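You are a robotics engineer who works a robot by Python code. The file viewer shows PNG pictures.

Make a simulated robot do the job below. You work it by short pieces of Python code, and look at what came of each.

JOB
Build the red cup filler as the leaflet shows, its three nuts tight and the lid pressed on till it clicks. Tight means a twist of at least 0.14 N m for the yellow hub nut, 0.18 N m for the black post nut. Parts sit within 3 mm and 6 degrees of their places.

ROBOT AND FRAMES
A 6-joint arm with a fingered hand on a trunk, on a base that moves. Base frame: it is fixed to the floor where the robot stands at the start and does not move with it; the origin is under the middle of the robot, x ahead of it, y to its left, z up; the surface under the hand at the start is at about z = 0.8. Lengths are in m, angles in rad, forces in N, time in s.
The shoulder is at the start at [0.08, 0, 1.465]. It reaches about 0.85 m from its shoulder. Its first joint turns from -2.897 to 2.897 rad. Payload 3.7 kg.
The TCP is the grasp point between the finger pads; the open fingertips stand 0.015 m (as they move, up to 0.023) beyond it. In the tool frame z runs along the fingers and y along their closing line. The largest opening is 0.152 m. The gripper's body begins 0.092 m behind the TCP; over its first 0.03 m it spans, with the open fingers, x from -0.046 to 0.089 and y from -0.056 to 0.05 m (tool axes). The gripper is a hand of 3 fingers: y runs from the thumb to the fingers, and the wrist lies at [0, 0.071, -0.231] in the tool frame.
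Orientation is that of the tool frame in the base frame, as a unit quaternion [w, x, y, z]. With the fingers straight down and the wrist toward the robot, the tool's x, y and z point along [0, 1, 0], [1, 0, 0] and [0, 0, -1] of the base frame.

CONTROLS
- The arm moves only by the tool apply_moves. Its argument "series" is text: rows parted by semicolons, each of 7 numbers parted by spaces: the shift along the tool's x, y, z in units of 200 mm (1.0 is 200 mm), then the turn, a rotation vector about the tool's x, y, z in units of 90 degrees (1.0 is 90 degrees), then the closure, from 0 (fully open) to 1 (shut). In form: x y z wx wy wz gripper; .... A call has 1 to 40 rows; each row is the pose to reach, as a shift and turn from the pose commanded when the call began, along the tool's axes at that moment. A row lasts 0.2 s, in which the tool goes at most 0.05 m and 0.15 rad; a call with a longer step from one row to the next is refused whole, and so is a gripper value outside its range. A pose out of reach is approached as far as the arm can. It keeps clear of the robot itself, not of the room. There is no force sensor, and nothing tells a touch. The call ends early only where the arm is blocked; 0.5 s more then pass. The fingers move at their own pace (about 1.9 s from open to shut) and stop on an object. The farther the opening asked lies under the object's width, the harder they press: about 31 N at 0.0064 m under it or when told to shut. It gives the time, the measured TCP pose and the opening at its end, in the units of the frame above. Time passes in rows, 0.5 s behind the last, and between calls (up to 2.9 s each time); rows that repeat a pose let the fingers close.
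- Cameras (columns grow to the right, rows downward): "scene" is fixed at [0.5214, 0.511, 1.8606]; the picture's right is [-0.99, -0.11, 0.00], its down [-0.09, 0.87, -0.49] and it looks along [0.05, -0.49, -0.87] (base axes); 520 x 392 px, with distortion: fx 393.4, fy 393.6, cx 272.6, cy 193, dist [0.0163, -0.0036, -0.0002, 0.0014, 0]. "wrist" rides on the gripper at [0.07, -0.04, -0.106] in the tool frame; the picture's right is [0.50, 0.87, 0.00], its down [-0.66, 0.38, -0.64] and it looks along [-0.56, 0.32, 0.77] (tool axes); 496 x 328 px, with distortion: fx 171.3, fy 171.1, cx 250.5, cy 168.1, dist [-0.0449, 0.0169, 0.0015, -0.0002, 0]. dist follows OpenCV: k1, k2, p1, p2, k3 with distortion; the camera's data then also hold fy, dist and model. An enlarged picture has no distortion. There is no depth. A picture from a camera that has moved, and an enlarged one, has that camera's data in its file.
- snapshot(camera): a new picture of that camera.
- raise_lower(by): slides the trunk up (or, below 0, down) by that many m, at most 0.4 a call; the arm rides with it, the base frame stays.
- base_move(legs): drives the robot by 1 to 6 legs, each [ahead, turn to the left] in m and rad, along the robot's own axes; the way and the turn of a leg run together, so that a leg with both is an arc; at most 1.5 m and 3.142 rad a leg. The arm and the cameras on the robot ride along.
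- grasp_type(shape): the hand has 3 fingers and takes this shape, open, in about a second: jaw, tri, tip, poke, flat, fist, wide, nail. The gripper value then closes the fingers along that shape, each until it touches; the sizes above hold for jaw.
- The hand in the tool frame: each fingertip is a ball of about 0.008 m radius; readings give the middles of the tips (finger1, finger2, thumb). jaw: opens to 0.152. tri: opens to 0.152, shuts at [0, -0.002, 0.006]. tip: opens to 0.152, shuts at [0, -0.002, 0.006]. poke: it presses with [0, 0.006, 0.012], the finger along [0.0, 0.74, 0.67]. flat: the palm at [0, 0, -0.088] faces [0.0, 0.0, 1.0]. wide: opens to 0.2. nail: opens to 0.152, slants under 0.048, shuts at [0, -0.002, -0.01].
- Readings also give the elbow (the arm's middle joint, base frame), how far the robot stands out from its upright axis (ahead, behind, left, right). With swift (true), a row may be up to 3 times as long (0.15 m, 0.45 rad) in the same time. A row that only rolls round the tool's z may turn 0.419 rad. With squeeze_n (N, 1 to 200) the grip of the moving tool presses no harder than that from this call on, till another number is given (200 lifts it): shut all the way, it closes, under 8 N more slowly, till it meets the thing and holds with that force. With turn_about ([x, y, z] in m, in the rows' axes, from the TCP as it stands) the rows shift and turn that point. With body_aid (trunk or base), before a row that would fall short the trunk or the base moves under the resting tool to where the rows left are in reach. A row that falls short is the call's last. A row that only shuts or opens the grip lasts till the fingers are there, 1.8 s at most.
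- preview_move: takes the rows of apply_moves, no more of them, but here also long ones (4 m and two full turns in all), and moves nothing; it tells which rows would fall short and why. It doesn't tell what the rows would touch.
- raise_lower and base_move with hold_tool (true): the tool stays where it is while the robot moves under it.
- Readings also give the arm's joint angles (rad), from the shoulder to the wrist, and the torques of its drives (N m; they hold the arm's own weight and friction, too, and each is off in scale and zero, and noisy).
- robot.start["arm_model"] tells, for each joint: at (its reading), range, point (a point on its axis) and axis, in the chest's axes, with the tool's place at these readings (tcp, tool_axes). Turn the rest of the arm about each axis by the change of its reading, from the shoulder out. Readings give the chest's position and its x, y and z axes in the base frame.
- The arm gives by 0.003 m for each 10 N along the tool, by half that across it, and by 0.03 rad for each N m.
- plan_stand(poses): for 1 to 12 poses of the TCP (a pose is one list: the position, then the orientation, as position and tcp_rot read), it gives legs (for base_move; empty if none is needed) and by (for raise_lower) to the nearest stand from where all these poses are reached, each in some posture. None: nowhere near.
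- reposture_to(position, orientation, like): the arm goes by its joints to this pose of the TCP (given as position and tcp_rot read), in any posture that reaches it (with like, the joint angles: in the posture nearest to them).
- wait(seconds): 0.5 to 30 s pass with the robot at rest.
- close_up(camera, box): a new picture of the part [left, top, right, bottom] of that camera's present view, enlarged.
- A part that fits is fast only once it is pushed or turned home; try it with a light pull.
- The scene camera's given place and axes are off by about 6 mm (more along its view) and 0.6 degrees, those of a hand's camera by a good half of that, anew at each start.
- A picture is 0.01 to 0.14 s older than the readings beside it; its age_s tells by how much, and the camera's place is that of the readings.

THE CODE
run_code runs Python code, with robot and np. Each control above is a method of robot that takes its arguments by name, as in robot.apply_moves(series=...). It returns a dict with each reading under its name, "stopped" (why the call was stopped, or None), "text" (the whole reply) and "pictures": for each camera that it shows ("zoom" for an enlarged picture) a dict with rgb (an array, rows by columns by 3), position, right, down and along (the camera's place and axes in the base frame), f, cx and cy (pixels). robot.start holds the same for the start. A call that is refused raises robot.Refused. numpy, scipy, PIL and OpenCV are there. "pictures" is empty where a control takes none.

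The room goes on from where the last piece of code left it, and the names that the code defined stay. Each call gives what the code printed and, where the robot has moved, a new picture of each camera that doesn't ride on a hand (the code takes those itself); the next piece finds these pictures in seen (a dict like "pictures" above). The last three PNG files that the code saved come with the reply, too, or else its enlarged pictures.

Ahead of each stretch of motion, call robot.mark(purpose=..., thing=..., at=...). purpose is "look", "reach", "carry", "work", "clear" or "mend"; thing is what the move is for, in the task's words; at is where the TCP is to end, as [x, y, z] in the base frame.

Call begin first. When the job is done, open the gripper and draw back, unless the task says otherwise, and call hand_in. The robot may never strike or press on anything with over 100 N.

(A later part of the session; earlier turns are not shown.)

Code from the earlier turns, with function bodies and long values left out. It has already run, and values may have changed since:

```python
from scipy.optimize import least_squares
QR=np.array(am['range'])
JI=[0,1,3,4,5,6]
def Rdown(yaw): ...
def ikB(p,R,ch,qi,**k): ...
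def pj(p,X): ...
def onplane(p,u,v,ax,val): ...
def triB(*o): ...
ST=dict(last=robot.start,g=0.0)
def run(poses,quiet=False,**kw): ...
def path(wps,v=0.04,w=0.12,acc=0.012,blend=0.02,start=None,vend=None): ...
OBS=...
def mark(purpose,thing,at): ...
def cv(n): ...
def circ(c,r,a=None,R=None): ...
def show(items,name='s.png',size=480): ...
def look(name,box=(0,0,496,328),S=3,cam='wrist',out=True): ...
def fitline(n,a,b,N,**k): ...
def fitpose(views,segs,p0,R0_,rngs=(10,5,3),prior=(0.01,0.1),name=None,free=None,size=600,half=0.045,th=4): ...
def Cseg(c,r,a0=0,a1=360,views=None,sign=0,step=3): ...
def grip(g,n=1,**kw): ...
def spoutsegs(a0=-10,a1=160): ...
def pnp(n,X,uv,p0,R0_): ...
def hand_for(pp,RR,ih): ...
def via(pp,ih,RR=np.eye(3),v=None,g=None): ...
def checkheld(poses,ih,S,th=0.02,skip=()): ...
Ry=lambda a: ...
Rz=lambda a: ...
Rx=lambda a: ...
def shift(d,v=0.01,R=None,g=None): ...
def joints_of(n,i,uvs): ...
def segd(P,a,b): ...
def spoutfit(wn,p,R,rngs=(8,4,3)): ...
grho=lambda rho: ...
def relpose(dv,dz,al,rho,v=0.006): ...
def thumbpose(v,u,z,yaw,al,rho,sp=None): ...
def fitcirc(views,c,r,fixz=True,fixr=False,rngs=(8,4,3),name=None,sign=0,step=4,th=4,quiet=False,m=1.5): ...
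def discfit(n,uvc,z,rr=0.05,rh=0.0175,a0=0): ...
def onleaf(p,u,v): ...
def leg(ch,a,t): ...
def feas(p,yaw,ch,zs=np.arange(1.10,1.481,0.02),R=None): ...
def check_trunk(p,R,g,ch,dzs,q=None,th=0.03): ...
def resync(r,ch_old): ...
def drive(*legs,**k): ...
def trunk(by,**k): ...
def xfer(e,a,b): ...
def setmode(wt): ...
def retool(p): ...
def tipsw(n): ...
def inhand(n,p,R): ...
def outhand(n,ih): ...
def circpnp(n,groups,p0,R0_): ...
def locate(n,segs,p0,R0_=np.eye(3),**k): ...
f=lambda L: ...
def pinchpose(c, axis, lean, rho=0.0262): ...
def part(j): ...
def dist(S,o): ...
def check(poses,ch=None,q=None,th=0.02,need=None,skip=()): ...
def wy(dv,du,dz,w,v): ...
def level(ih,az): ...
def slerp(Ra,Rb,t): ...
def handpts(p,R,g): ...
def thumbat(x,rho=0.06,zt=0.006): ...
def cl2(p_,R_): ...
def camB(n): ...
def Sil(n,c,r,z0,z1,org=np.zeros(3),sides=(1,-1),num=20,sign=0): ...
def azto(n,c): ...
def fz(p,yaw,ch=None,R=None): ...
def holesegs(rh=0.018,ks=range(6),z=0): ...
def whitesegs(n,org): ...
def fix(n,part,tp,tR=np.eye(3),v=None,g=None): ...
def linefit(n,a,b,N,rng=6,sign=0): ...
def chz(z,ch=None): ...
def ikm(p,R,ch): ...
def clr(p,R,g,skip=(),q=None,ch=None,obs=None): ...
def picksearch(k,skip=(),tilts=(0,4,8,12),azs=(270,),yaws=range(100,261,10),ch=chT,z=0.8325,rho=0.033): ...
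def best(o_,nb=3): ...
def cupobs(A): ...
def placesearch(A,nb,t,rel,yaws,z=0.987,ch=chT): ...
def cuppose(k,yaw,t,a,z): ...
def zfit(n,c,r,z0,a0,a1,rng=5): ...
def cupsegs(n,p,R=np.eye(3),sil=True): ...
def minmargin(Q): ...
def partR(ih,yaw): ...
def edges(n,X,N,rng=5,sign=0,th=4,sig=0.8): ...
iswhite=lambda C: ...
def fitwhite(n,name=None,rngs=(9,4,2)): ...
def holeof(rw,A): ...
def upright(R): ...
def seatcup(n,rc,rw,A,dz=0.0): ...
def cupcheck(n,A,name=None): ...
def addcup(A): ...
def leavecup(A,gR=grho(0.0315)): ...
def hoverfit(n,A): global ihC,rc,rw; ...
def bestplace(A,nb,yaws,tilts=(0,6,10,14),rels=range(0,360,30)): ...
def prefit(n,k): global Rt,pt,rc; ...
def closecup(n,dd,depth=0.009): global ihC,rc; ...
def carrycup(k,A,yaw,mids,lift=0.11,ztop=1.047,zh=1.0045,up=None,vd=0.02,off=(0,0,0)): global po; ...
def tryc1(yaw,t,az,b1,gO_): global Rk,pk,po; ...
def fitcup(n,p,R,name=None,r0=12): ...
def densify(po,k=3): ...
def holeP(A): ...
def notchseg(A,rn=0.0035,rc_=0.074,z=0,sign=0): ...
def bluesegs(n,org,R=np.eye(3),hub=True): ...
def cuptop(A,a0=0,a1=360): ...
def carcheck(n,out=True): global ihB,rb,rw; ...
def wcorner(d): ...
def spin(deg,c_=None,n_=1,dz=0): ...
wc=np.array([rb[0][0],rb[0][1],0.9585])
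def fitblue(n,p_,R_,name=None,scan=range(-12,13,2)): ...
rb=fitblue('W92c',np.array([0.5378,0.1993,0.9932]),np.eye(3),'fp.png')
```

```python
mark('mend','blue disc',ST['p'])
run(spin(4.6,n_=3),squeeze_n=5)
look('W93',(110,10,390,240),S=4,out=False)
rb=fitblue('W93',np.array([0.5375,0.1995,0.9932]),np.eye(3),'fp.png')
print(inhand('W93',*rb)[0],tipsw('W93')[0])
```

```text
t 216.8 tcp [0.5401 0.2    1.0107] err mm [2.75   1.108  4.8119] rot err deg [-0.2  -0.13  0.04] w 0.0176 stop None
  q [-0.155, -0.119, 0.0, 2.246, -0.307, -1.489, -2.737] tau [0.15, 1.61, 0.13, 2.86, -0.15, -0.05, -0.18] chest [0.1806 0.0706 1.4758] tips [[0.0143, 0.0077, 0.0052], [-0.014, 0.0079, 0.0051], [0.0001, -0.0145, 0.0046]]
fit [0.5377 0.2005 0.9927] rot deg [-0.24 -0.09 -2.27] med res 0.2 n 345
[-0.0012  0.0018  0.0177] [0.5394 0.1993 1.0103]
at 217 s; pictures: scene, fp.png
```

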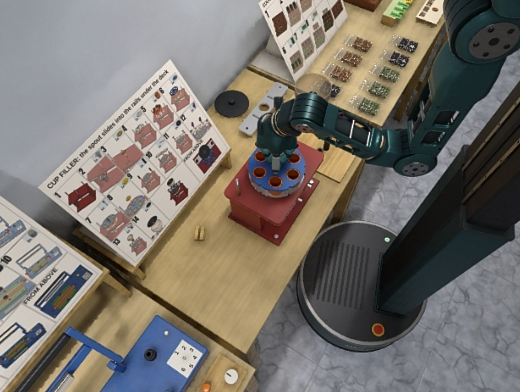

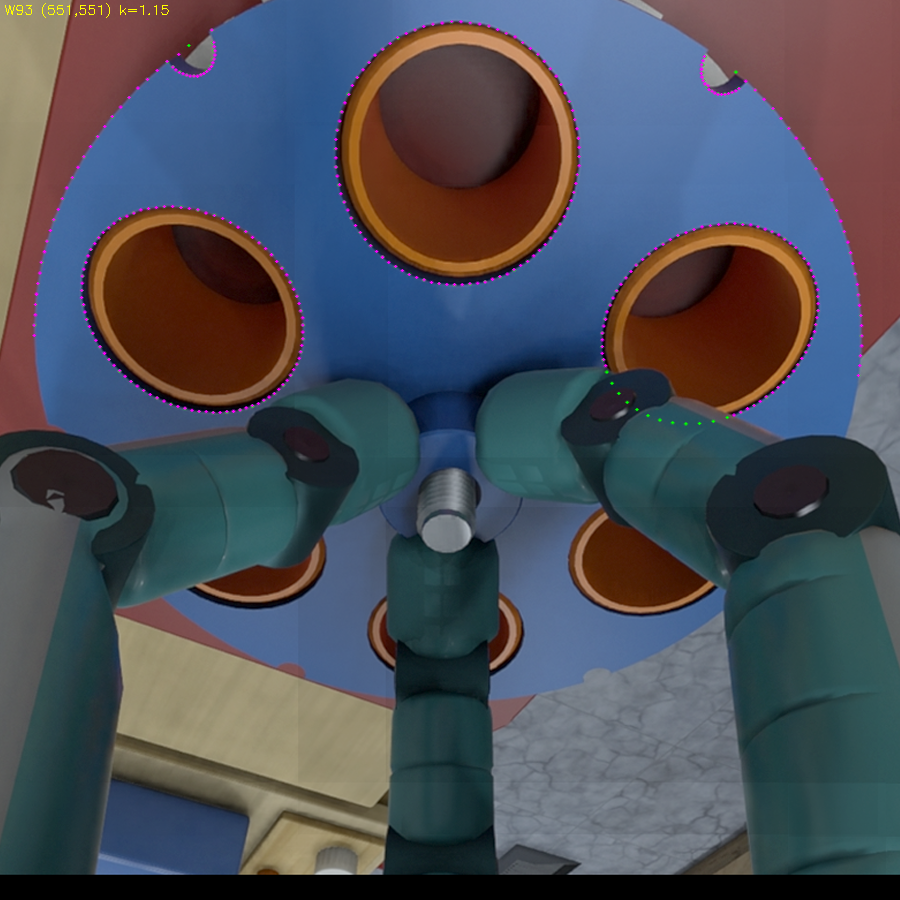

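```python
mark('clear','blue disc',ST['p']+[0,0,0.004])
p1=ST['p']+[0.001,0.0005,0.004]
run([(p1,ST['R'],grho(0.026)),(p1,ST['R'],grho(0.026))])
look('W94',(110,10,390,240),S=4,out=False)
rb=fitblue('W94',np.array([0.5375,0.1995,0.9932]),np.eye(3),'fp.png')
print(inhand('W94',*rb)[0],tipsw('W94')[0])
look('S94',(245,140,315,210),S=6,cam='scene')
```

```text
t 217.6 tcp [0.5394 0.2005 1.0127] err mm [1.0022 1.0332 2.8119] rot err deg [-0.27  0.19  0.14] w 0.0251 stop None
  q [-0.155, -0.112, 0.0, 2.248, -0.305, -1.501, -2.742] tau [0.25, 2.48, 0.68, 3.16, -0.27, 0.61, -0.17] chest [0.1806 0.0707 1.4758] tips [[0.0162, 0.0091, 0.0059], [-0.0167, 0.0098, 0.0046], [0.0007, -0.0188, 0.0055]]
fit [0.5373 0.2003 0.9929] rot deg [-0.21 -0.17 -0.99] med res 0.2 n 327
[-0.0009  0.0024  0.0196] [0.5396 0.1995 1.0125]
at 218 s; pictures: scene, fp.png, S94.png
```

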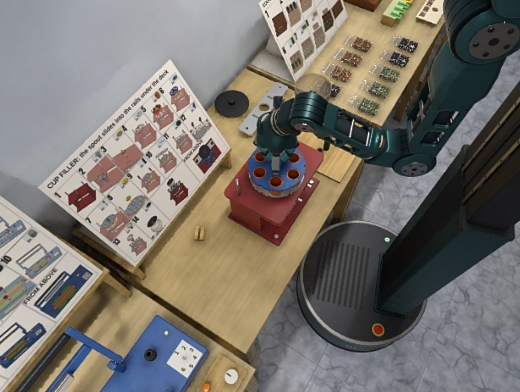

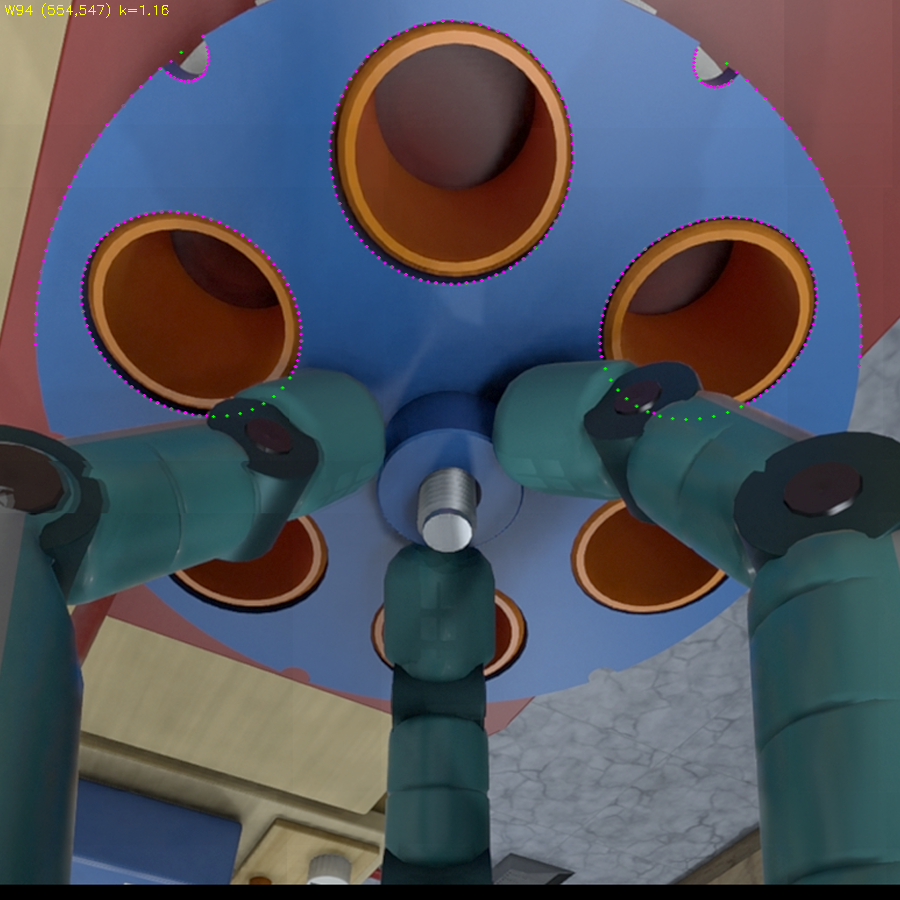

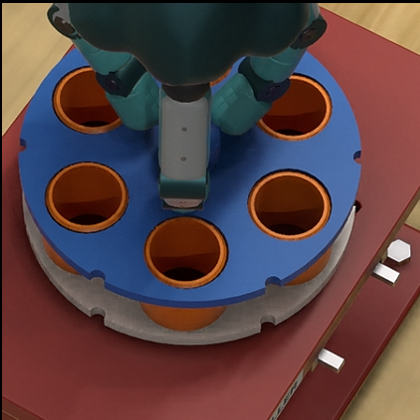

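```python
look('W95',(110,10,390,240),S=4,out=False)
rb=fitblue('W95',np.array([0.5375,0.1995,0.9932]),np.eye(3),'fp.png')
n='W95';print(linefit(n,[0.6275,0.125,0.95],[0.6275,0.20,0.95],[1,0,0],rng=8),linefit(n,[0.452,0.11,0.95],[0.452,0.17,0.95],[-1,0,0],rng=8))
print(fitcirc([n],[0.5378,0.1997,1.0188],0.004,rngs=(5,2),step=10,sign=-1))
look('W95b',(265,35,325,85),S=6,out=False)
wc=np.array([rb[0][0],rb[0][1]-0.0003,0.9585])
show([('W95b',wcorner(-1),0.011,[np.array([wcorner(d) for d in (-3,-2,-1,0,1)]),circ(wc,0.074,np.radians(np.arange(278,290,1)))])],'s.png',size=800)
look('S95',(245,140,315,210),S=6,cam='scene',out=False)
n='S95'
sgS=[Cseg([0,0,0],0.074,70,200,step=1.5),notchseg(90),notchseg(150),notchseg(210),notchseg(30)]
r1=fitpose([n],sgS,np.array([0.538,0.199,0.9932]),Rz(-1),rngs=(4,2),prior=(0.002,0.002,0.0001,0.001,0.001,0.05))
r2=fitpose([n],[Cseg([0,0,0],0.074,95,175,step=1.5),notchseg(90),notchseg(150)],np.array([*r1[0][:2],0.9583]),Rz(-1),rngs=(3,2),prior=(0.0003,0.0003,0.0001,0.001,0.001,0.05))
```

```text
fit [0.5372 0.2003 0.9929] rot deg [-0.19 -0.23 -0.99] med res 0.2 n 325
(array([0.6279, 0.1747]), 89.94, 41) (array([0.4529, 0.1326]), 89.53, 44)
circ [0.5379 0.2    1.0188] dia 7.96 res 0.1 n 36
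(array([0.5379, 0.2   , 1.0188]), np.float64(0.003981733532605452))
fit [0.5371 0.1995 0.9932] rot deg [ 0.01 -0.   -0.97] med res 0.09 n 155
fit [0.5374 0.1986 0.9583] rot deg [ 0.    0.   -1.63] med res 0.16 n 67
at 218 s; pictures: fp.png, s.png
```

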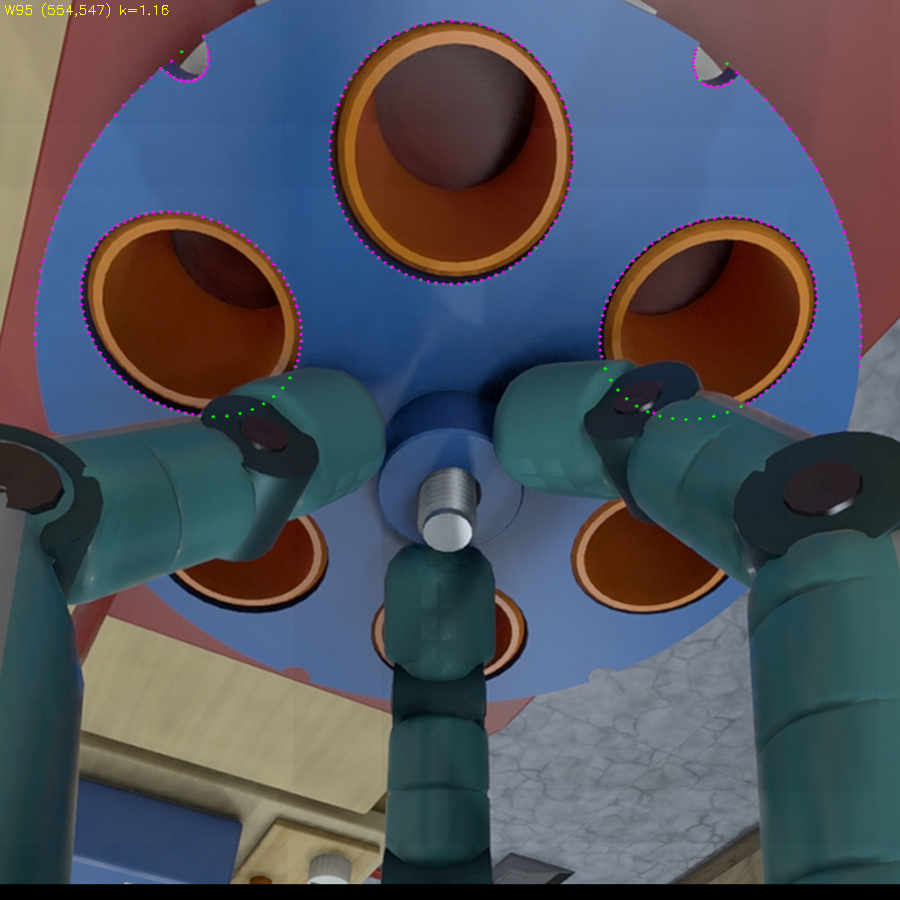

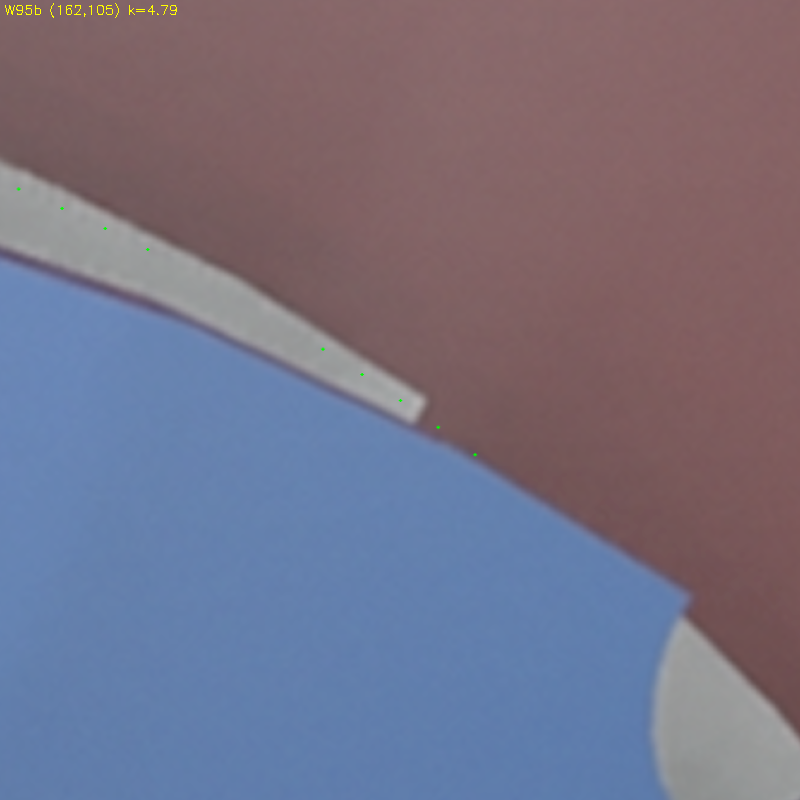

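```python
c75b=cv('W75b');c78=cv('S78')
print('head top',triB((c75b,1066,238),(c78,446,376)))
hp=triB((c75b,1066,238),(c78,446,376))[0]
print('socket hole',onplane(c75b,955,213,0,hp[0]),onplane(c75b,955,213,1,hp[1]))
show([('W75b',(1000,220),130),('S78',(446,390),45),('W1',hp,0.06),('W0',hp,0.06),('S2',hp,0.05),('W2',hp,0.06)],'s.png',size=450)
def yawrange(p,ch,lo=90,hi=280,st=5,m=0.05):
    ok=[y for y in range(lo,hi,st) if ikm(np.array(p),Rdown(y),ch)[1]>m]
    return (ok[0],ok[-1]) if ok else None
for back in (0,0.12,0.2,0.28):
    ch=leg(chz(1.476),-back,0)
    print(back,ch[0].round(3),'C',yawrange([0.538,0.2,1.02],ch),'R',yawrange([0.587,0.094,1.025],ch),'L',yawrange([0.587,0.304,1.025],ch),'pin',yawrange([0.4735,0.1625,1.03],ch),'lid',yawrange([0.587,0.2,1.17],ch))
```

```text
head top (array([0.6577, 0.0083, 0.8838]), [0.0, 0.0])
socket hole [0.6577 0.0103 0.8294] [0.6589 0.0083 0.8334]
0 [0.181 0.071 1.476] C (130, 190) R (110, 165) L (135, 200) pin (135, 185) lid None
0.12 [0.066 0.034 1.476] C (115, 185) R (95, 170) L (100, 195) pin (125, 185) lid (150, 180)
0.2 [-0.01   0.009  1.476] C (90, 185) R (90, 175) L (140, 195) pin (115, 185) lid (115, 180)
0.28 [-0.086 -0.015  1.476] C (130, 190) R (135, 180) L None pin (90, 185) lid (135, 185)
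at 218 s; pictures: s.png
```

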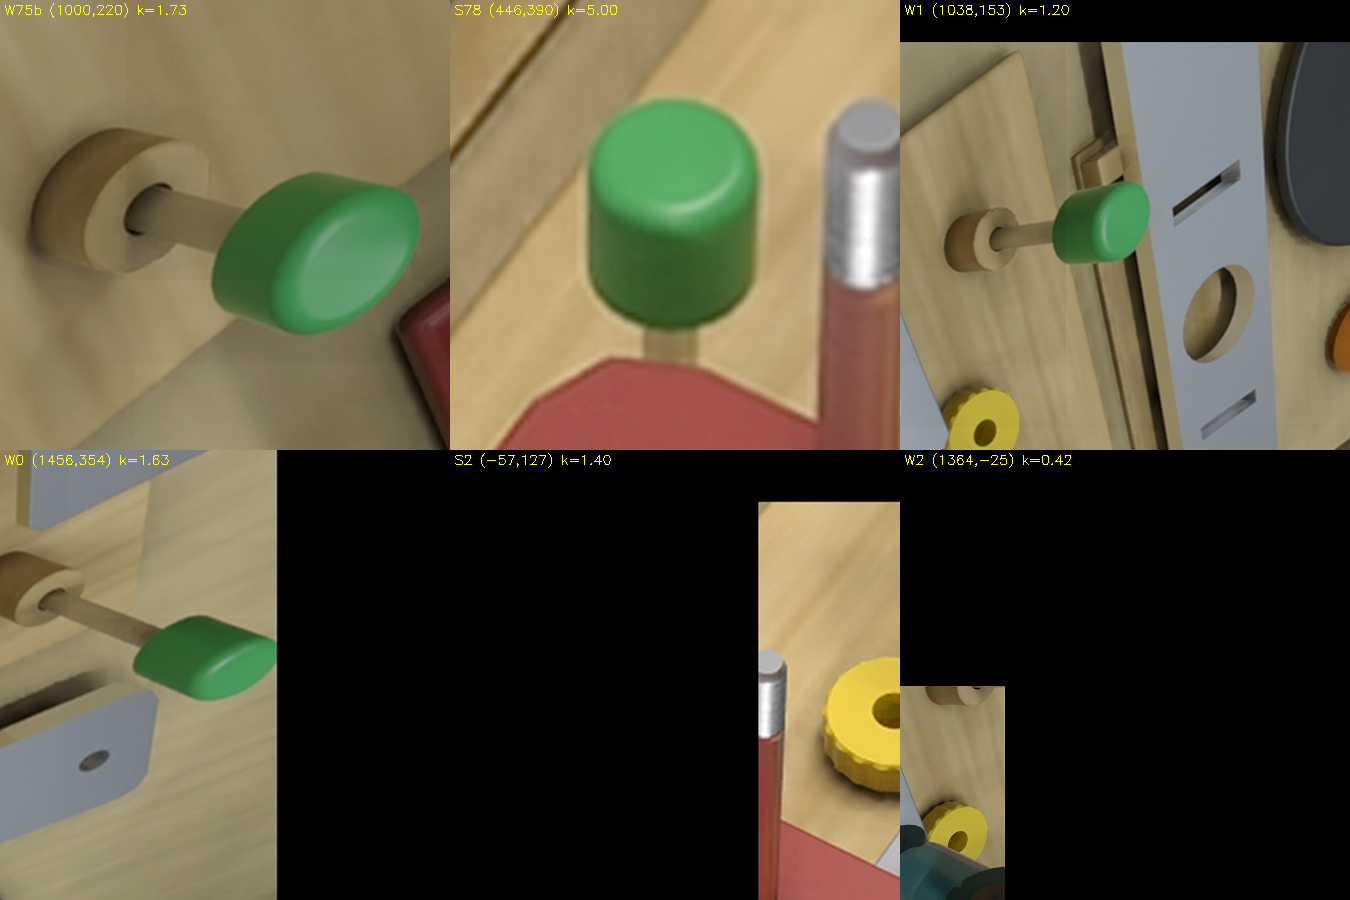

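```python
def sweep(p,ch,y0=160,m=0.03):
    p=np.array(p);q0_,m0=ikm(p,Rdown(y0),ch)
    if m0<m: return None
    out=[]
    for s in (-1,1):
        q=q0_;y=y0
        while abs(y-y0)<400:
            q2,e=ikB(p,Rdown(y+s*4),ch,q,it=30)
            mm=min((q2-QR[:,0])[JI].min(),(QR[:,1]-q2)[JI].min())
            if e>2e-4 or mm<m or np.abs(q2-q).max()>0.35: break
            q=q2;y+=s*4
        out.append(y)
    return tuple(out)
print(QR.T)
for back in (0.1,0.15,0.2,0.25):
    for z in (1.476,1.42,1.36,1.30):
        ch=leg(chz(z),-back,0)
        print(back,z,'C',sweep([0.538,0.2,1.02],ch),'R',sweep([0.587,0.094,1.025],ch),'L',sweep([0.587,0.304,1.025],ch,170))
```

```text
[[-2.8623 -1.1519  0.      0.0349 -2.8623 -2.0071 -3.002 ]
 [ 2.8623  2.1642  0.      2.5656  2.8623  0.9599  3.002 ]]
0.1 1.476 C (116, 188) R (96, 172) L (106, 198)
0.1 1.42 C (132, 188) R (112, 172) L (122, 198)
0.1 1.36 C (156, 184) R (132, 168) L (138, 194)
0.1 1.3 C None R None L (158, 194)
0.15 1.476 C (108, 188) R (88, 176) L (98, 198)
0.15 1.42 C (120, 188) R (104, 172) L (98, 198)
0.15 1.36 C (140, 184) R (120, 172) L (122, 194)
0.15 1.3 C None R (140, 168) L (138, 194)
0.2 1.476 C (88, 188) R (64, 176) L (138, 198)
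0.2 1.42 C (108, 188) R (88, 176) L (126, 198)
0.2 1.36 C (124, 184) R (104, 172) L (114, 194)
0.2 1.3 C (140, 184) R (120, 172) L (106, 194)
0.25 1.476 C (104, 188) R (108, 176) L None
0.25 1.42 C (88, 188) R (92, 176) L (166, 198)
0.25 1.36 C (104, 188) R (80, 176) L (154, 198)
0.25 1.3 C (120, 184) R (96, 176) L (146, 194)
at 218 s; pictures: none, as the robot has not moved
```

```python
items={'pin':[0.6577,0.0083,0.882],'ynut':[0.6325,-0.0511,0.826],'sp':[0.492,-0.04,0.865],'bridge':[0.748,-0.0736,0.823],'bnut':[0.43,-0.12,0.826],'brush':[0.49,-0.14,0.84],'hopper':[0.605,-0.145,0.90],'lid':[0.855,-0.036,0.83]}
def fz2(p,yaw,ch,R=None):
    o_=feas(np.array(p),yaw,ch,zs=np.arange(1.06,1.481,0.03),R=R)
    return (o_[0][0],o_[-1][0]) if o_ else None
for back in (0,0.1,0.17):
    ch=leg(chz(1.476),-back,0);print('back',back)
    for k,p_ in items.items(): print('  ',k,[(y,fz2(p_,y,ch)) for y in (90,120,150)])
```

```text
back 0
   pin [(90, (1.3, 1.48)), (120, (1.24, 1.48)), (150, (1.21, 1.48))]
   ynut [(90, (1.24, 1.48)), (120, (1.15, 1.48)), (150, (1.3, 1.48))]
   sp [(90, (1.3, 1.48)), (120, (1.24, 1.48)), (150, None)]
   bridge [(90, (1.12, 1.39)), (120, (1.06, 1.42)), (150, (1.15, 1.45))]
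   bnut [(90, (1.21, 1.48)), (120, (1.27, 1.48)), (150, None)]
   brush [(90, (1.21, 1.48)), (120, (1.18, 1.48)), (150, None)]
   hopper [(90, (1.24, 1.48)), (120, (1.21, 1.48)), (150, None)]
   lid [(90, (1.06, 1.12)), (120, (1.06, 1.27)), (150, (1.06, 1.3))]
back 0.1
   pin [(90, (1.27, 1.45)), (120, (1.15, 1.48)), (150, (1.12, 1.48))]
   ynut [(90, (1.18, 1.42)), (120, (1.09, 1.45)), (150, (1.06, 1.48))]
   sp [(90, (1.3, 1.48)), (120, (1.24, 1.48)), (150, (1.24, 1.48))]
   bridge [(90, (1.06, 1.18)), (120, (1.06, 1.27)), (150, (1.06, 1.33))]
   bnut [(90, (1.24, 1.48)), (120, (1.18, 1.48)), (150, None)]
   brush [(90, (1.21, 1.48)), (120, (1.18, 1.48)), (150, None)]
   hopper [(90, (1.21, 1.48)), (120, (1.15, 1.48)), (150, None)]
   lid [(90, None), (120, None), (150, None)]
back 0.17
   pin [(90, (1.15, 1.33)), (120, (1.06, 1.39)), (150, (1.06, 1.45))]
   ynut [(90, (1.12, 1.33)), (120, (1.06, 1.39)), (150, (1.06, 1.42))]
   sp [(90, (1.3, 1.48)), (120, (1.21, 1.48)), (150, (1.18, 1.48))]
   bridge [(90, None), (120, None), (150, (1.06, 1.15))]
   bnut [(90, (1.24, 1.48)), (120, (1.18, 1.48)), (150, None)]
   brush [(90, (1.21, 1.48)), (120, (1.15, 1.48)), (150, (1.48, 1.48))]
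   hopper [(90, (1.15, 1.42)), (120, (1.06, 1.48)), (150, (1.27, 1.48))]
   lid [(90, None), (120, None), (150, None)]
at 218 s; pictures: none, as the robot has not moved
```

```python
for k in [k for k in OBS if k[0] in 'cs' and k[1:].isdigit()]+['whub']: OBS.pop(k)
OBS['white']=('c',np.array([0.538,0.1997]),0.074,0.953,0.9935); OBS['bhub']=('c',np.array([0.538,0.1997]),0.0125,0.99,1.0075)
PIN=np.array([0.6577,0.0083,0.8838]); OBS['pin']=('c',PIN[:2],0.009,0.81,0.884); OBS['ynut']=('c',np.array([0.6325,-0.0511]),0.017,0.81,0.825)
gP=grho(0.026);Rp=Rdown(135)
pk=PIN+[0,0,0.018]
po=[(ST['p']+[0,0,0.002],ST['R'],grho(0.029))]
po+=path([(ST['p']+[0,0,0.04],None,grho(0.029),0.02),(np.array([0.57,0.13,1.06]),slerp(ST['R'],Rp,0.4),gP,0.045),(np.array([0.635,0.03,1.04]),slerp(ST['R'],Rp,0.85),gP,0.045),(pk+[0,0,0.07],Rp,gP,0.04),(pk,Rp,gP,0.03)],v=0.045,w=0.13,blend=0.014,start=po[0])
Q=check(densify(po)[3:],th=0.02,skip=('bhub',),need=0.003); print(minmargin(Q),len(po))
mark('reach','green pin',PIN)
run(po,squeeze_n=10)
look('W96',(130,30,370,230),S=5)
look('S96',(245,140,315,210),S=6,cam='scene')
```

```text
rows 42 ik err 1e-05 limit margin 0.216 max step 0.05 end q [ 0.42  0.16  0.    1.5  -0.46 -1.13 -2.37]
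  near: {'postR': (14.9, 21, 'fing'), 'postC': (15.4, 0, 'fing'), 'pin': (12.4, 41, 'fing'), 'white': (5.7, 0, 'fing')}
0.21588505436711714 15
t 221.1 tcp [0.6581 0.007  0.9044] err mm [ 0.4371 -1.2544  2.6   ] rot err deg [-0.29  0.22  0.24] w 0.0361 stop None
  q [0.414, 0.164, 0.0, 1.501, -0.466, -1.133, -2.381] tau [-0.29, 6.84, 0.23, 3.5, -0.48, 0.57, -0.08] chest [0.1808 0.0706 1.4758] tips [[0.0214, 0.0128, 0.0058], [-0.0234, 0.0131, 0.0061], [0.0001, -0.0272, 0.0057]]
at 221 s; pictures: scene, W96.png, S96.png
```

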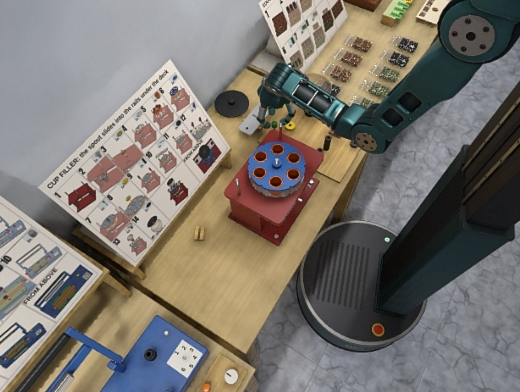

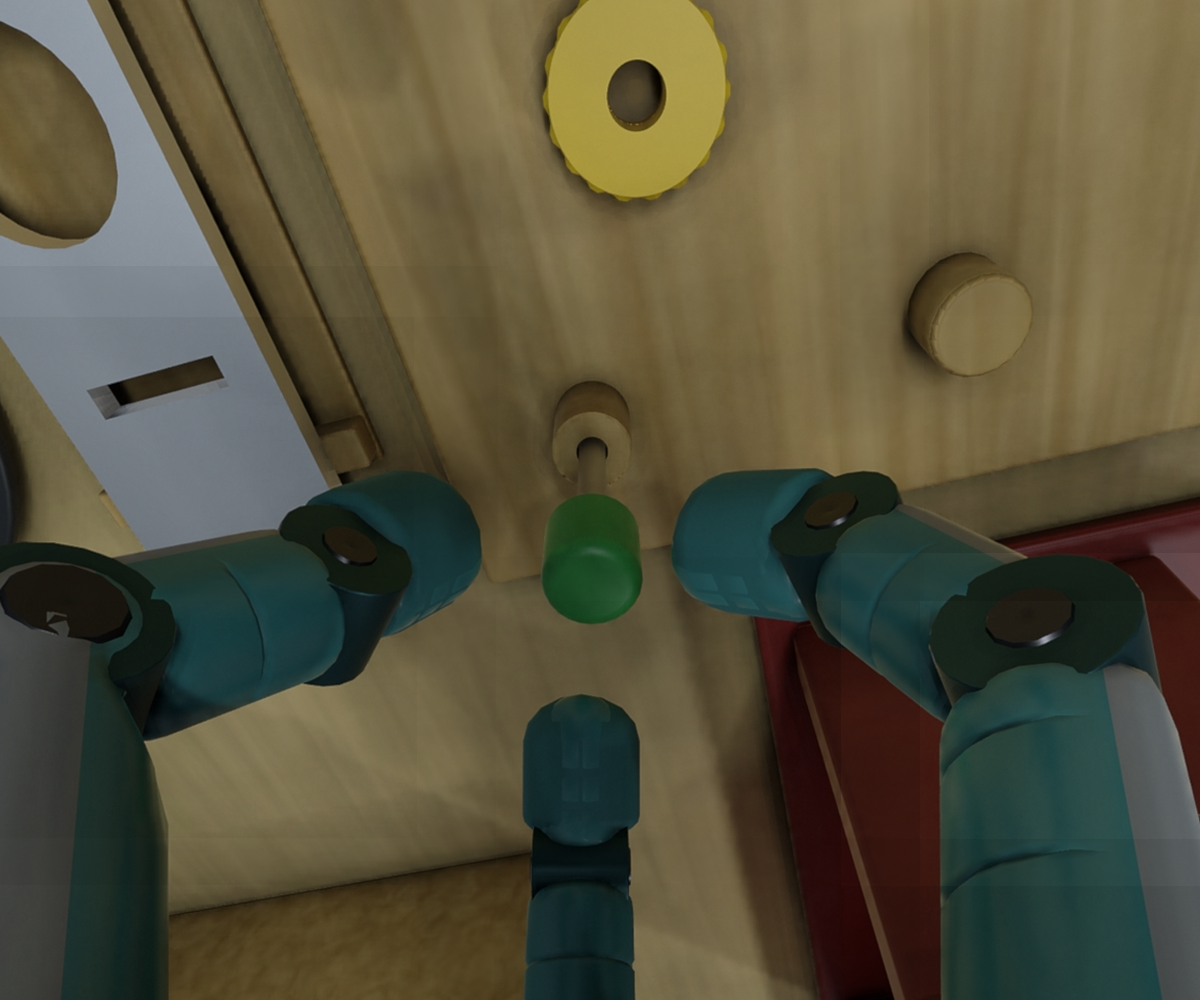

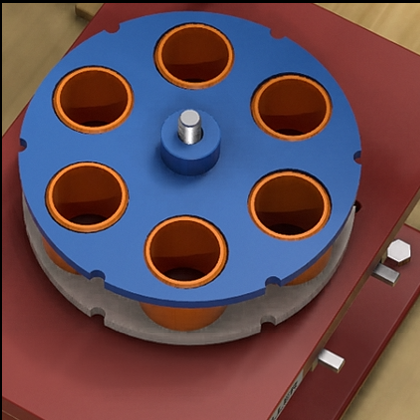

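```python
def fitcyl(views,c,r,z0,z1,rngs=(6,3,2),fixr=False,quiet=False):
    c=np.array(c[:2],float)
    for rng in rngs:
        obs=[]
        for n in views:
            for s,sg in zip((1,-1),Sil(n,c,r,z0,z1)):
                e=edges(n,sg[0],sg[1],rng=rng)
                if len(e)>3: obs.append((n,s,e))
        def f(x):
            rs=[]
            for n,s,e in obs:
                X=Sil(n,x[:2],x[2],z0,z1,sides=(s,),num=2)[0][0];U=pj(cv(n),X);t=(U[1]-U[0])/np.linalg.norm(U[1]-U[0]);d=e-U[0];rs.append(d[:,0]*t[1]-d[:,1]*t[0])
            return np.concatenate(rs+[(x[:2]-c)/0.003,[(x[2]-r)*(1e6 if fixr else 100)]])
        s_=least_squares(f,np.r_[c,r],x_scale=1e-3,loss='cauchy');c=s_.x[:2];r=s_.x[2]
    if not quiet: print('cyl',c,'dia',round(r*2000,2),'res',np.median(np.abs(s_.fun)).round(2),[(n,s,len(e)) for n,s,e in obs])
    return c,r
cp,rp=fitcyl(['W96','W75b','S78','W1'],PIN,0.009,0.871,0.880)
cs_,rs_=fitcyl(['W96','W75b','W1'],cp,0.003,0.835,0.85)
n='W96';az=azto(n,cp)
print('head bottom',zfit(n,cp,rp,0.868,az-50,az+50,10),zfit('S78',cp,rp,0.868,azto('S78',cp)-50,azto('S78',cp)+50,6))
print('head top',zfit(n,cp,rp-0.001,0.884,az+130,az+230,8),zfit('S78',cp,rp-0.001,0.884,azto('S78',cp)+130,azto('S78',cp)+230,6))
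print('socket bottom',zfit(n,cp,0.009,0.812,az-50,az+50,10))
print(fitcirc([n],[*cp,0.828],0.009,fixz=False,rngs=(8,3)))
print('ynut',fitcirc([n],[0.6325,-0.0511,0.824],0.0052,rngs=(8,3)),fitcirc([n,'S78'],[0.6325,-0.0511,0.824],0.016,rngs=(5,3),fixz=False))
pt,Rt=tipsw(n);print(pt)
show([('W96',(592,500),130,[circ([*cp,0.868],rp),circ([*cp,0.883],rp),circ([*cp,0.828],0.009),circ([*cp,0.812],0.009)]),('W96',(637,90),110)],'s.png',size=700)
```

```text
cyl [0.6572 0.01  ] dia 17.63 res 0.51 [('W96', 1, 20), ('W96', -1, 20), ('W75b', 1, 20), ('W75b', -1, 20), ('S78', 1, 20), ('S78', -1, 20), ('W1', 1, 14), ('W1', -1, 13)]
cyl [0.6578 0.0092] dia 5.93 res 0.1 [('W75b', 1, 10), ('W75b', -1, 20), ('W1', 1, 16), ('W1', -1, 19)]
head bottom (np.float64(0.8656), np.float64(0.14), 34) (np.float64(0.8682), np.float64(0.23), 34)
head top (np.float64(0.884), np.float64(0.25), 34) (np.float64(0.8855), np.float64(0.3), 34)
socket bottom (np.float64(0.8074), np.float64(0.09), 34)
circ [0.6572 0.0094 0.828 ] dia 17.94 res 0.19 n 61
(array([0.6572, 0.0094, 0.828 ]), np.float64(0.008972228025853379))
circ [ 0.6327 -0.0521  0.824 ] dia 10.68 res 0.07 n 90
circ [ 0.6326 -0.052   0.8227] dia 32.27 res 0.3 n 161
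ynut (array([ 0.6327, -0.0521,  0.824 ]), np.float64(0.005341815482411882)) (array([ 0.6326, -0.052 ,  0.8227]), np.float64(0.016133679670202895))
[0.6582 0.0072 0.9031]
at 221 s; pictures: s.png
```

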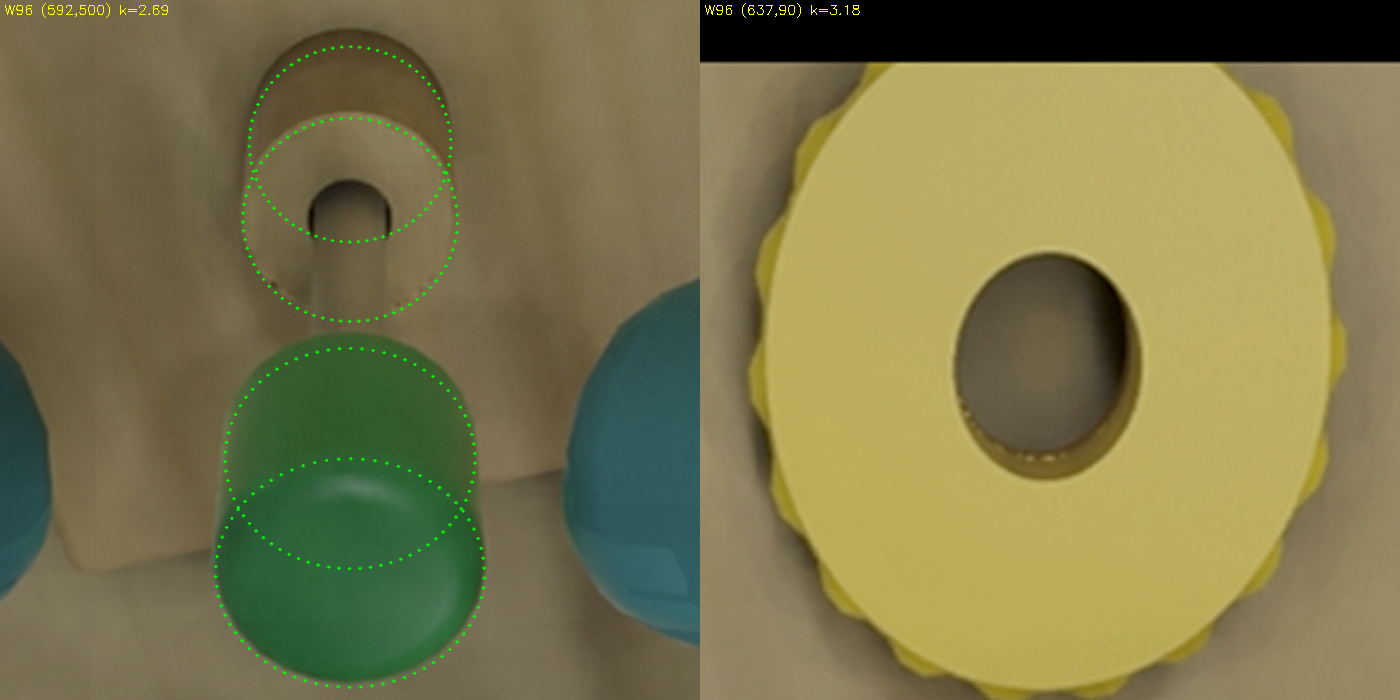

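```python
p1=ST['p']+np.array([0.6572,0.0093,0.882])-pt
po=path([(p1,Rp,grho(0.021),0.009)],v=0.009)
run(po+[(p1,Rp,1.0),(p1,Rp,1.0)],squeeze_n=7)
```

```text
t 223.2 tcp [0.6573 0.0107 0.8839] err mm [0.5822 0.3775 3.1724] rot err deg [-0.29  0.22  0.24] w 0.0156 stop None
  q [0.408, 0.162, 0.0, 1.424, -0.487, -1.065, -2.335] tau [-0.09, 7.06, -0.01, 3.25, -0.42, 0.52, -0.1] chest [0.1808 0.0706 1.4758] tips [[0.0118, 0.0064, 0.0053], [-0.0132, 0.0068, 0.0058], [0.0001, -0.0152, 0.0059]]
at 223 s; pictures: scene
```

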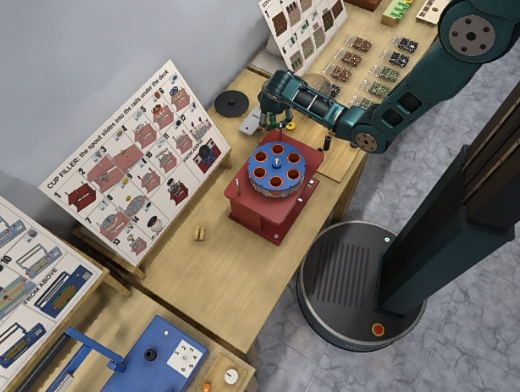

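```python
look('W97',(190,70,310,190),S=6)
print(tipsw('W97')[0])
```

```text
[0.6564 0.0101 0.8831]
at 223 s; pictures: W97.png
```

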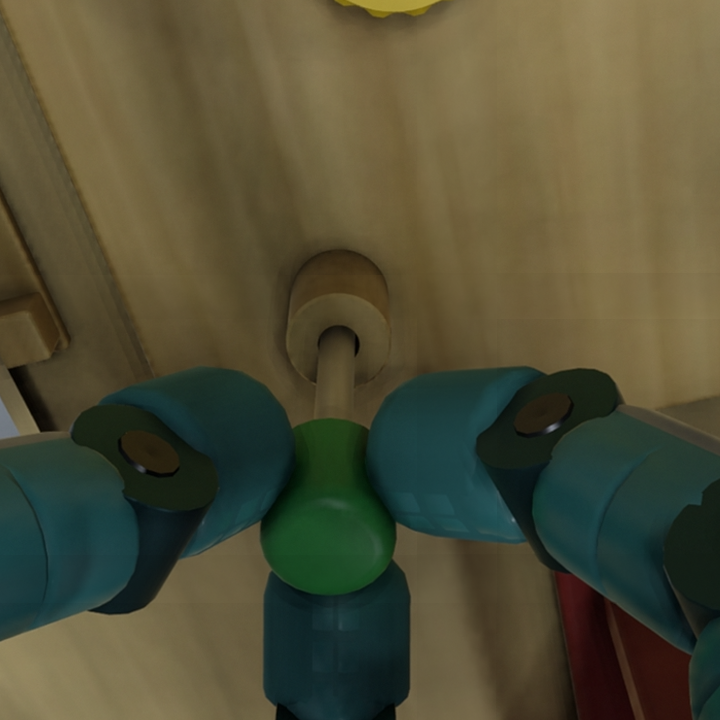

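```python
ihP=inhand('W97',np.array([0.6572,0.0093,0.8845]),np.eye(3)); print(ihP[0])
OBS.pop('pin'); OBS['socket']=('c',np.array([0.6572,0.0093]),0.009,0.8,0.828)
SP=[[0,0,z,0.003] for z in np.linspace(-0.02,-0.072,10)]
gPh=grho(0.015)
CC=np.array([0.538,0.1997])
def atrim(a,r,z): return np.r_[CC+r*np.array([np.cos(np.radians(a)),np.sin(np.radians(a))]),z]
hv=via(atrim(208.8,0.087,0.962+0.075),ihP,partR(ihP,150));Ra=ST['R']
po=path([(ST['p']+[0,0,0.03],None,1.0,0.012),(np.array([0.56,-0.005,1.0]),slerp(Ra,hv[1],0.4),1.0,0.045),(np.array([0.48,0.05,1.048]),slerp(Ra,hv[1],0.8),1.0,0.04),(hv[0]+[-0.003,-0.025,0.005],hv[1],1.0,0.03),(hv[0],hv[1],1.0,0.015)],v=0.045,acc=0.01,blend=0.012)
Q=check([(a,b,gPh) for a,b,_ in densify(po)],th=0.02,need=0.003); checkheld(densify(po),ihP,SP,th=0.02,skip=('socket','tray','table'));print(minmargin(Q),len(po))
mark('carry','green pin',[0.4736,0.1626,1.012])
run(po)
look('W98',(170,50,330,200),S=6)
look('S98',(270,130,340,200),S=6,cam='scene')
```

```text
[ 0.     -0.0011 -0.0014]
rows 48 ik err 2e-05 limit margin 0.015 max step 0.06 end q [-0.29 -0.27  0.    2.48 -0.64 -1.82 -2.3 ]
  near: {}
  held near: {'deck': (np.float64(12.0), 47), 'white': (np.float64(10.0), 47)}
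0.0150417401008629 16
t 226.8 tcp [0.4613 0.1591 1.0379] err mm [0.5112 0.7612 2.2978] rot err deg [-0.02  0.13  0.23] w 0.0157 stop None
  q [-0.297, -0.26, 0.0, 2.487, -0.646, -1.829, -2.316] tau [0.5, 1.35, 0.34, 3.21, -0.42, 0.31, -0.09] chest [0.1806 0.0708 1.4758] tips [[0.0118, 0.0064, 0.0053], [-0.0132, 0.0068, 0.0058], [0.0, -0.0148, 0.005]]
at 227 s; pictures: scene, W98.png, S98.png
```

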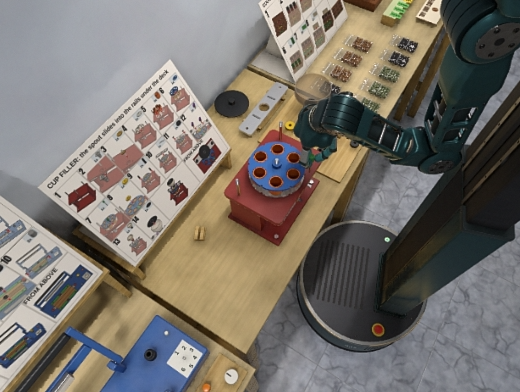

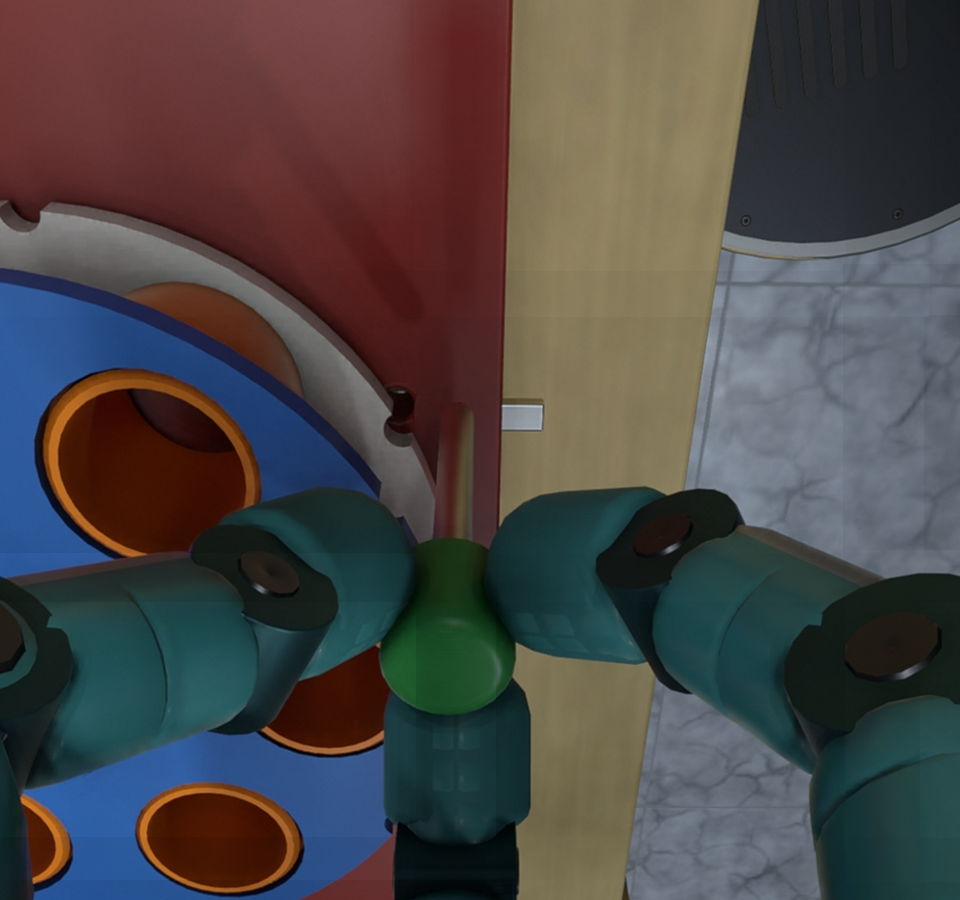

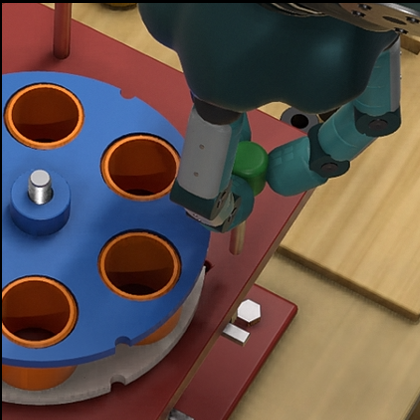

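```python
def regW(n,show_=None):
    sgb=[Cseg([0,0,0],0.074,215,262,step=1,sign=-1),Cseg([0.05*np.cos(np.radians(240)),0.05*np.sin(np.radians(240)),0],0.018,150,400,step=4,sign=1)]
    b=fitpose([n],sgb+[Cseg([0.05*np.cos(np.radians(120)),0.05*np.sin(np.radians(120)),0],0.018,step=4,sign=1)],np.r_[CC,0.9932],Rz(-1),rngs=(8,4,2),prior=(0.002,0.002,0.002,0.002,0.002,0.02))
    w=fitpose([n],[Cseg([0,0,0],0.074,214,266,step=1,sign=1),notchseg(270,sign=1),notchseg(210,sign=1)],np.r_[b[0][:2],b[0][2]-0.035],Rz(-1.5),rngs=(5,3,2),prior=(0.0005,0.0005,0.0003,0.001,0.001,0.02))
    return b,w
n='W98';b98,w98=regW(n)
ph98=fitcirc([(n,170,340)],[0.4737,0.1627,0.95],0.00335,fixr=True,rngs=(6,3),step=10)
sgS=[Cseg([0,0,0],0.074,70,190,step=1.5),Cseg([0,0,0],0.074,275,310,step=1.5),notchseg(90),notchseg(150),notchseg(270)]+[Cseg([0.05*np.cos(np.radians(A)),0.05*np.sin(np.radians(A)),0],0.018,step=6,sign=1) for A in (120,180,300)]
bS=fitpose(['S98'],sgS,np.array([0.538,0.199,0.9932]),Rz(-1),rngs=(4,2),prior=(0.002,0.002,0.0001,0.001,0.001,0.05))
pp,_=outhand(n,ihP);print(pp)
print(fitcyl(['W98'],pp,0.003,0.97,1.0,fixr=True),fitcyl(['S98'],pp,0.003,0.967,0.98,fixr=True,rngs=(8,4,2)))
ax=np.array([[*pp[:2],z] for z in np.arange(0.95,1.03,0.005)])
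show([('W98',(430,440),90,[ax,circ(ph98[0],0.00335),circ(w98[0]+w98[1]@atrim(210,0.074,0)*0+w98[1]@[0.074*np.cos(np.radians(210)),0.074*np.sin(np.radians(210)),0],0.0035)]),('S98',(225,240),45,[ax])],'s.png',size=700)
```

```text
fit [0.5373 0.1998 0.9928] rot deg [-0.01  0.02 -0.94] med res 0.19 n 184
fit [0.5376 0.1993 0.9586] rot deg [-0.    0.   -1.57] med res 0.08 n 34
circ [0.4737 0.1625 0.95  ] dia 6.7 res 0.15 n 8
fit [0.5371 0.1995 0.9932] rot deg [ 0.06  0.01 -1.02] med res 0.16 n 255
[0.4619 0.1578 1.0394]
cyl [0.4619 0.1574] dia 6.0 res 0.2 [('W98', 1, 12), ('W98', -1, 20)]
cyl [0.4622 0.1557] dia 6.0 res 0.2 [('S98', 1, 17), ('S98', -1, 20)]
(array([0.4619, 0.1574]), np.float64(0.003000001165831393)) (array([0.4622, 0.1557]), np.float64(0.0029999600219098176))
at 227 s; pictures: s.png
```

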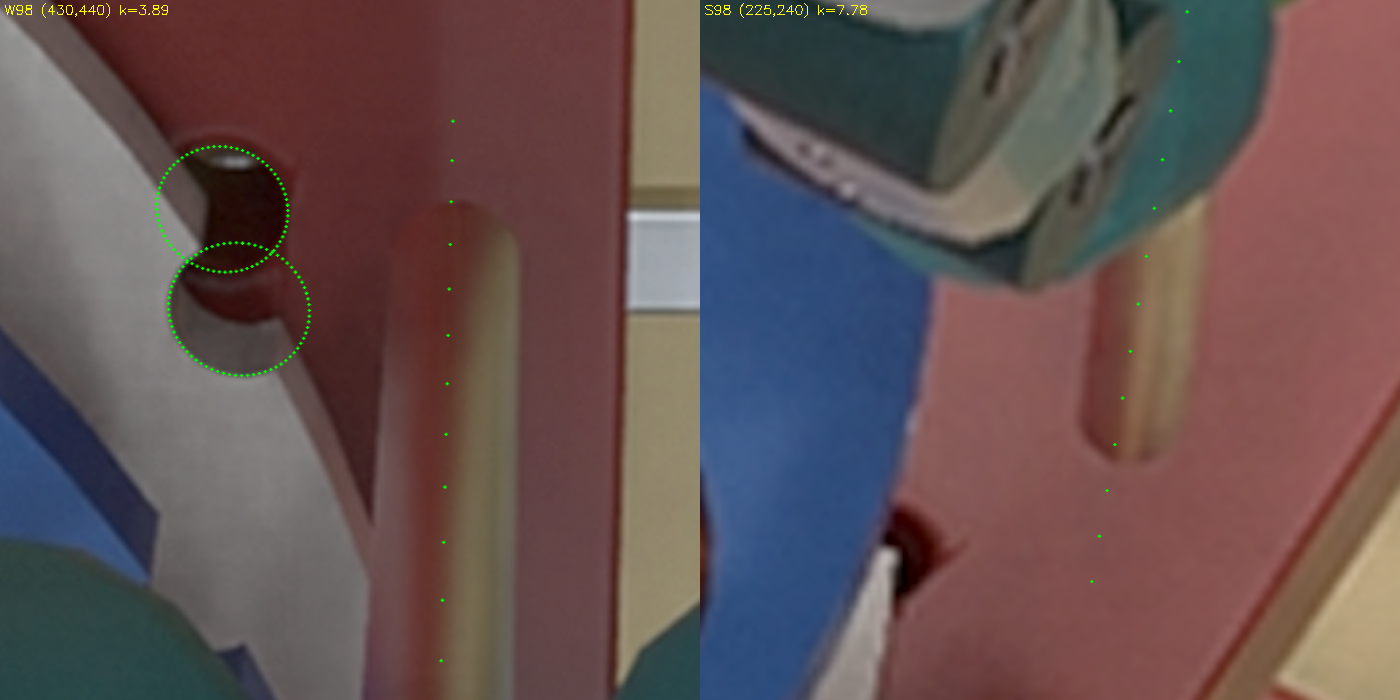

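```python
cur=np.array([0.4619,0.1573,0.9665]);p0_=ST['p'].copy()
def tipto(x): return p0_+np.array(x)-cur
po=path([(tipto([0.4675,0.1612,0.955]),None,1.0,0.006),(tipto([0.4722,0.1638,0.9535]),None,1.0,0.003),(tipto([0.4738,0.1623,0.9535]),None,1.0,0.002)],v=0.006,acc=0.004,blend=0)
print(len(po));check([(a,b,gPh) for a,b,_ in po],th=0.02)
run(po)
look('W99',(170,50,330,200),S=6)
look('S99',(270,130,340,200),S=6,cam='scene',out=False)
n='W99';b99,w99=regW(n);pp,_=outhand(n,ihP);print(pp)
print(fitcyl([n],pp,0.003,0.96,0.985,fixr=True))
show([(n,(455,430),90),('S99',(205,250),45)],'s.png',size=700)
```

```text
6
rows 6 ik err 1e-05 limit margin 0.097 max step 0.02 end q [-0.28 -0.25  0.    2.41 -0.63 -1.77 -2.28]
  near: {'white': (13.3, 4, 'fing')}
t 228.3 tcp [0.4728 0.1641 1.0248] err mm [0.0807 0.7404 2.1978] rot err deg [0.06 0.21 0.23] w 0.0157 stop None
  q [-0.278, -0.243, 0.0, 2.417, -0.628, -1.778, -2.295] tau [0.18, 1.67, 0.46, 3.29, -0.44, 0.43, -0.13] chest [0.1805 0.0707 1.4758] tips [[0.0118, 0.0064, 0.0053], [-0.0132, 0.0068, 0.0058], [0.0, -0.0148, 0.005]]
fit [0.537  0.2005 0.9926] rot deg [ 0.05  0.06 -0.53] med res 0.19 n 148
fit [0.5373 0.2001 0.9582] rot deg [-0.    0.   -1.19] med res 0.18 n 27
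[0.4734 0.1629 1.026 ]
cyl [0.4727 0.1639] dia 6.0 res 0.72 [('W99', 1, 13), ('W99', -1, 15)]
(array([0.4727, 0.1639]), np.float64(0.0029999973363552678))
at 228 s; pictures: scene, W99.png, s.png
```

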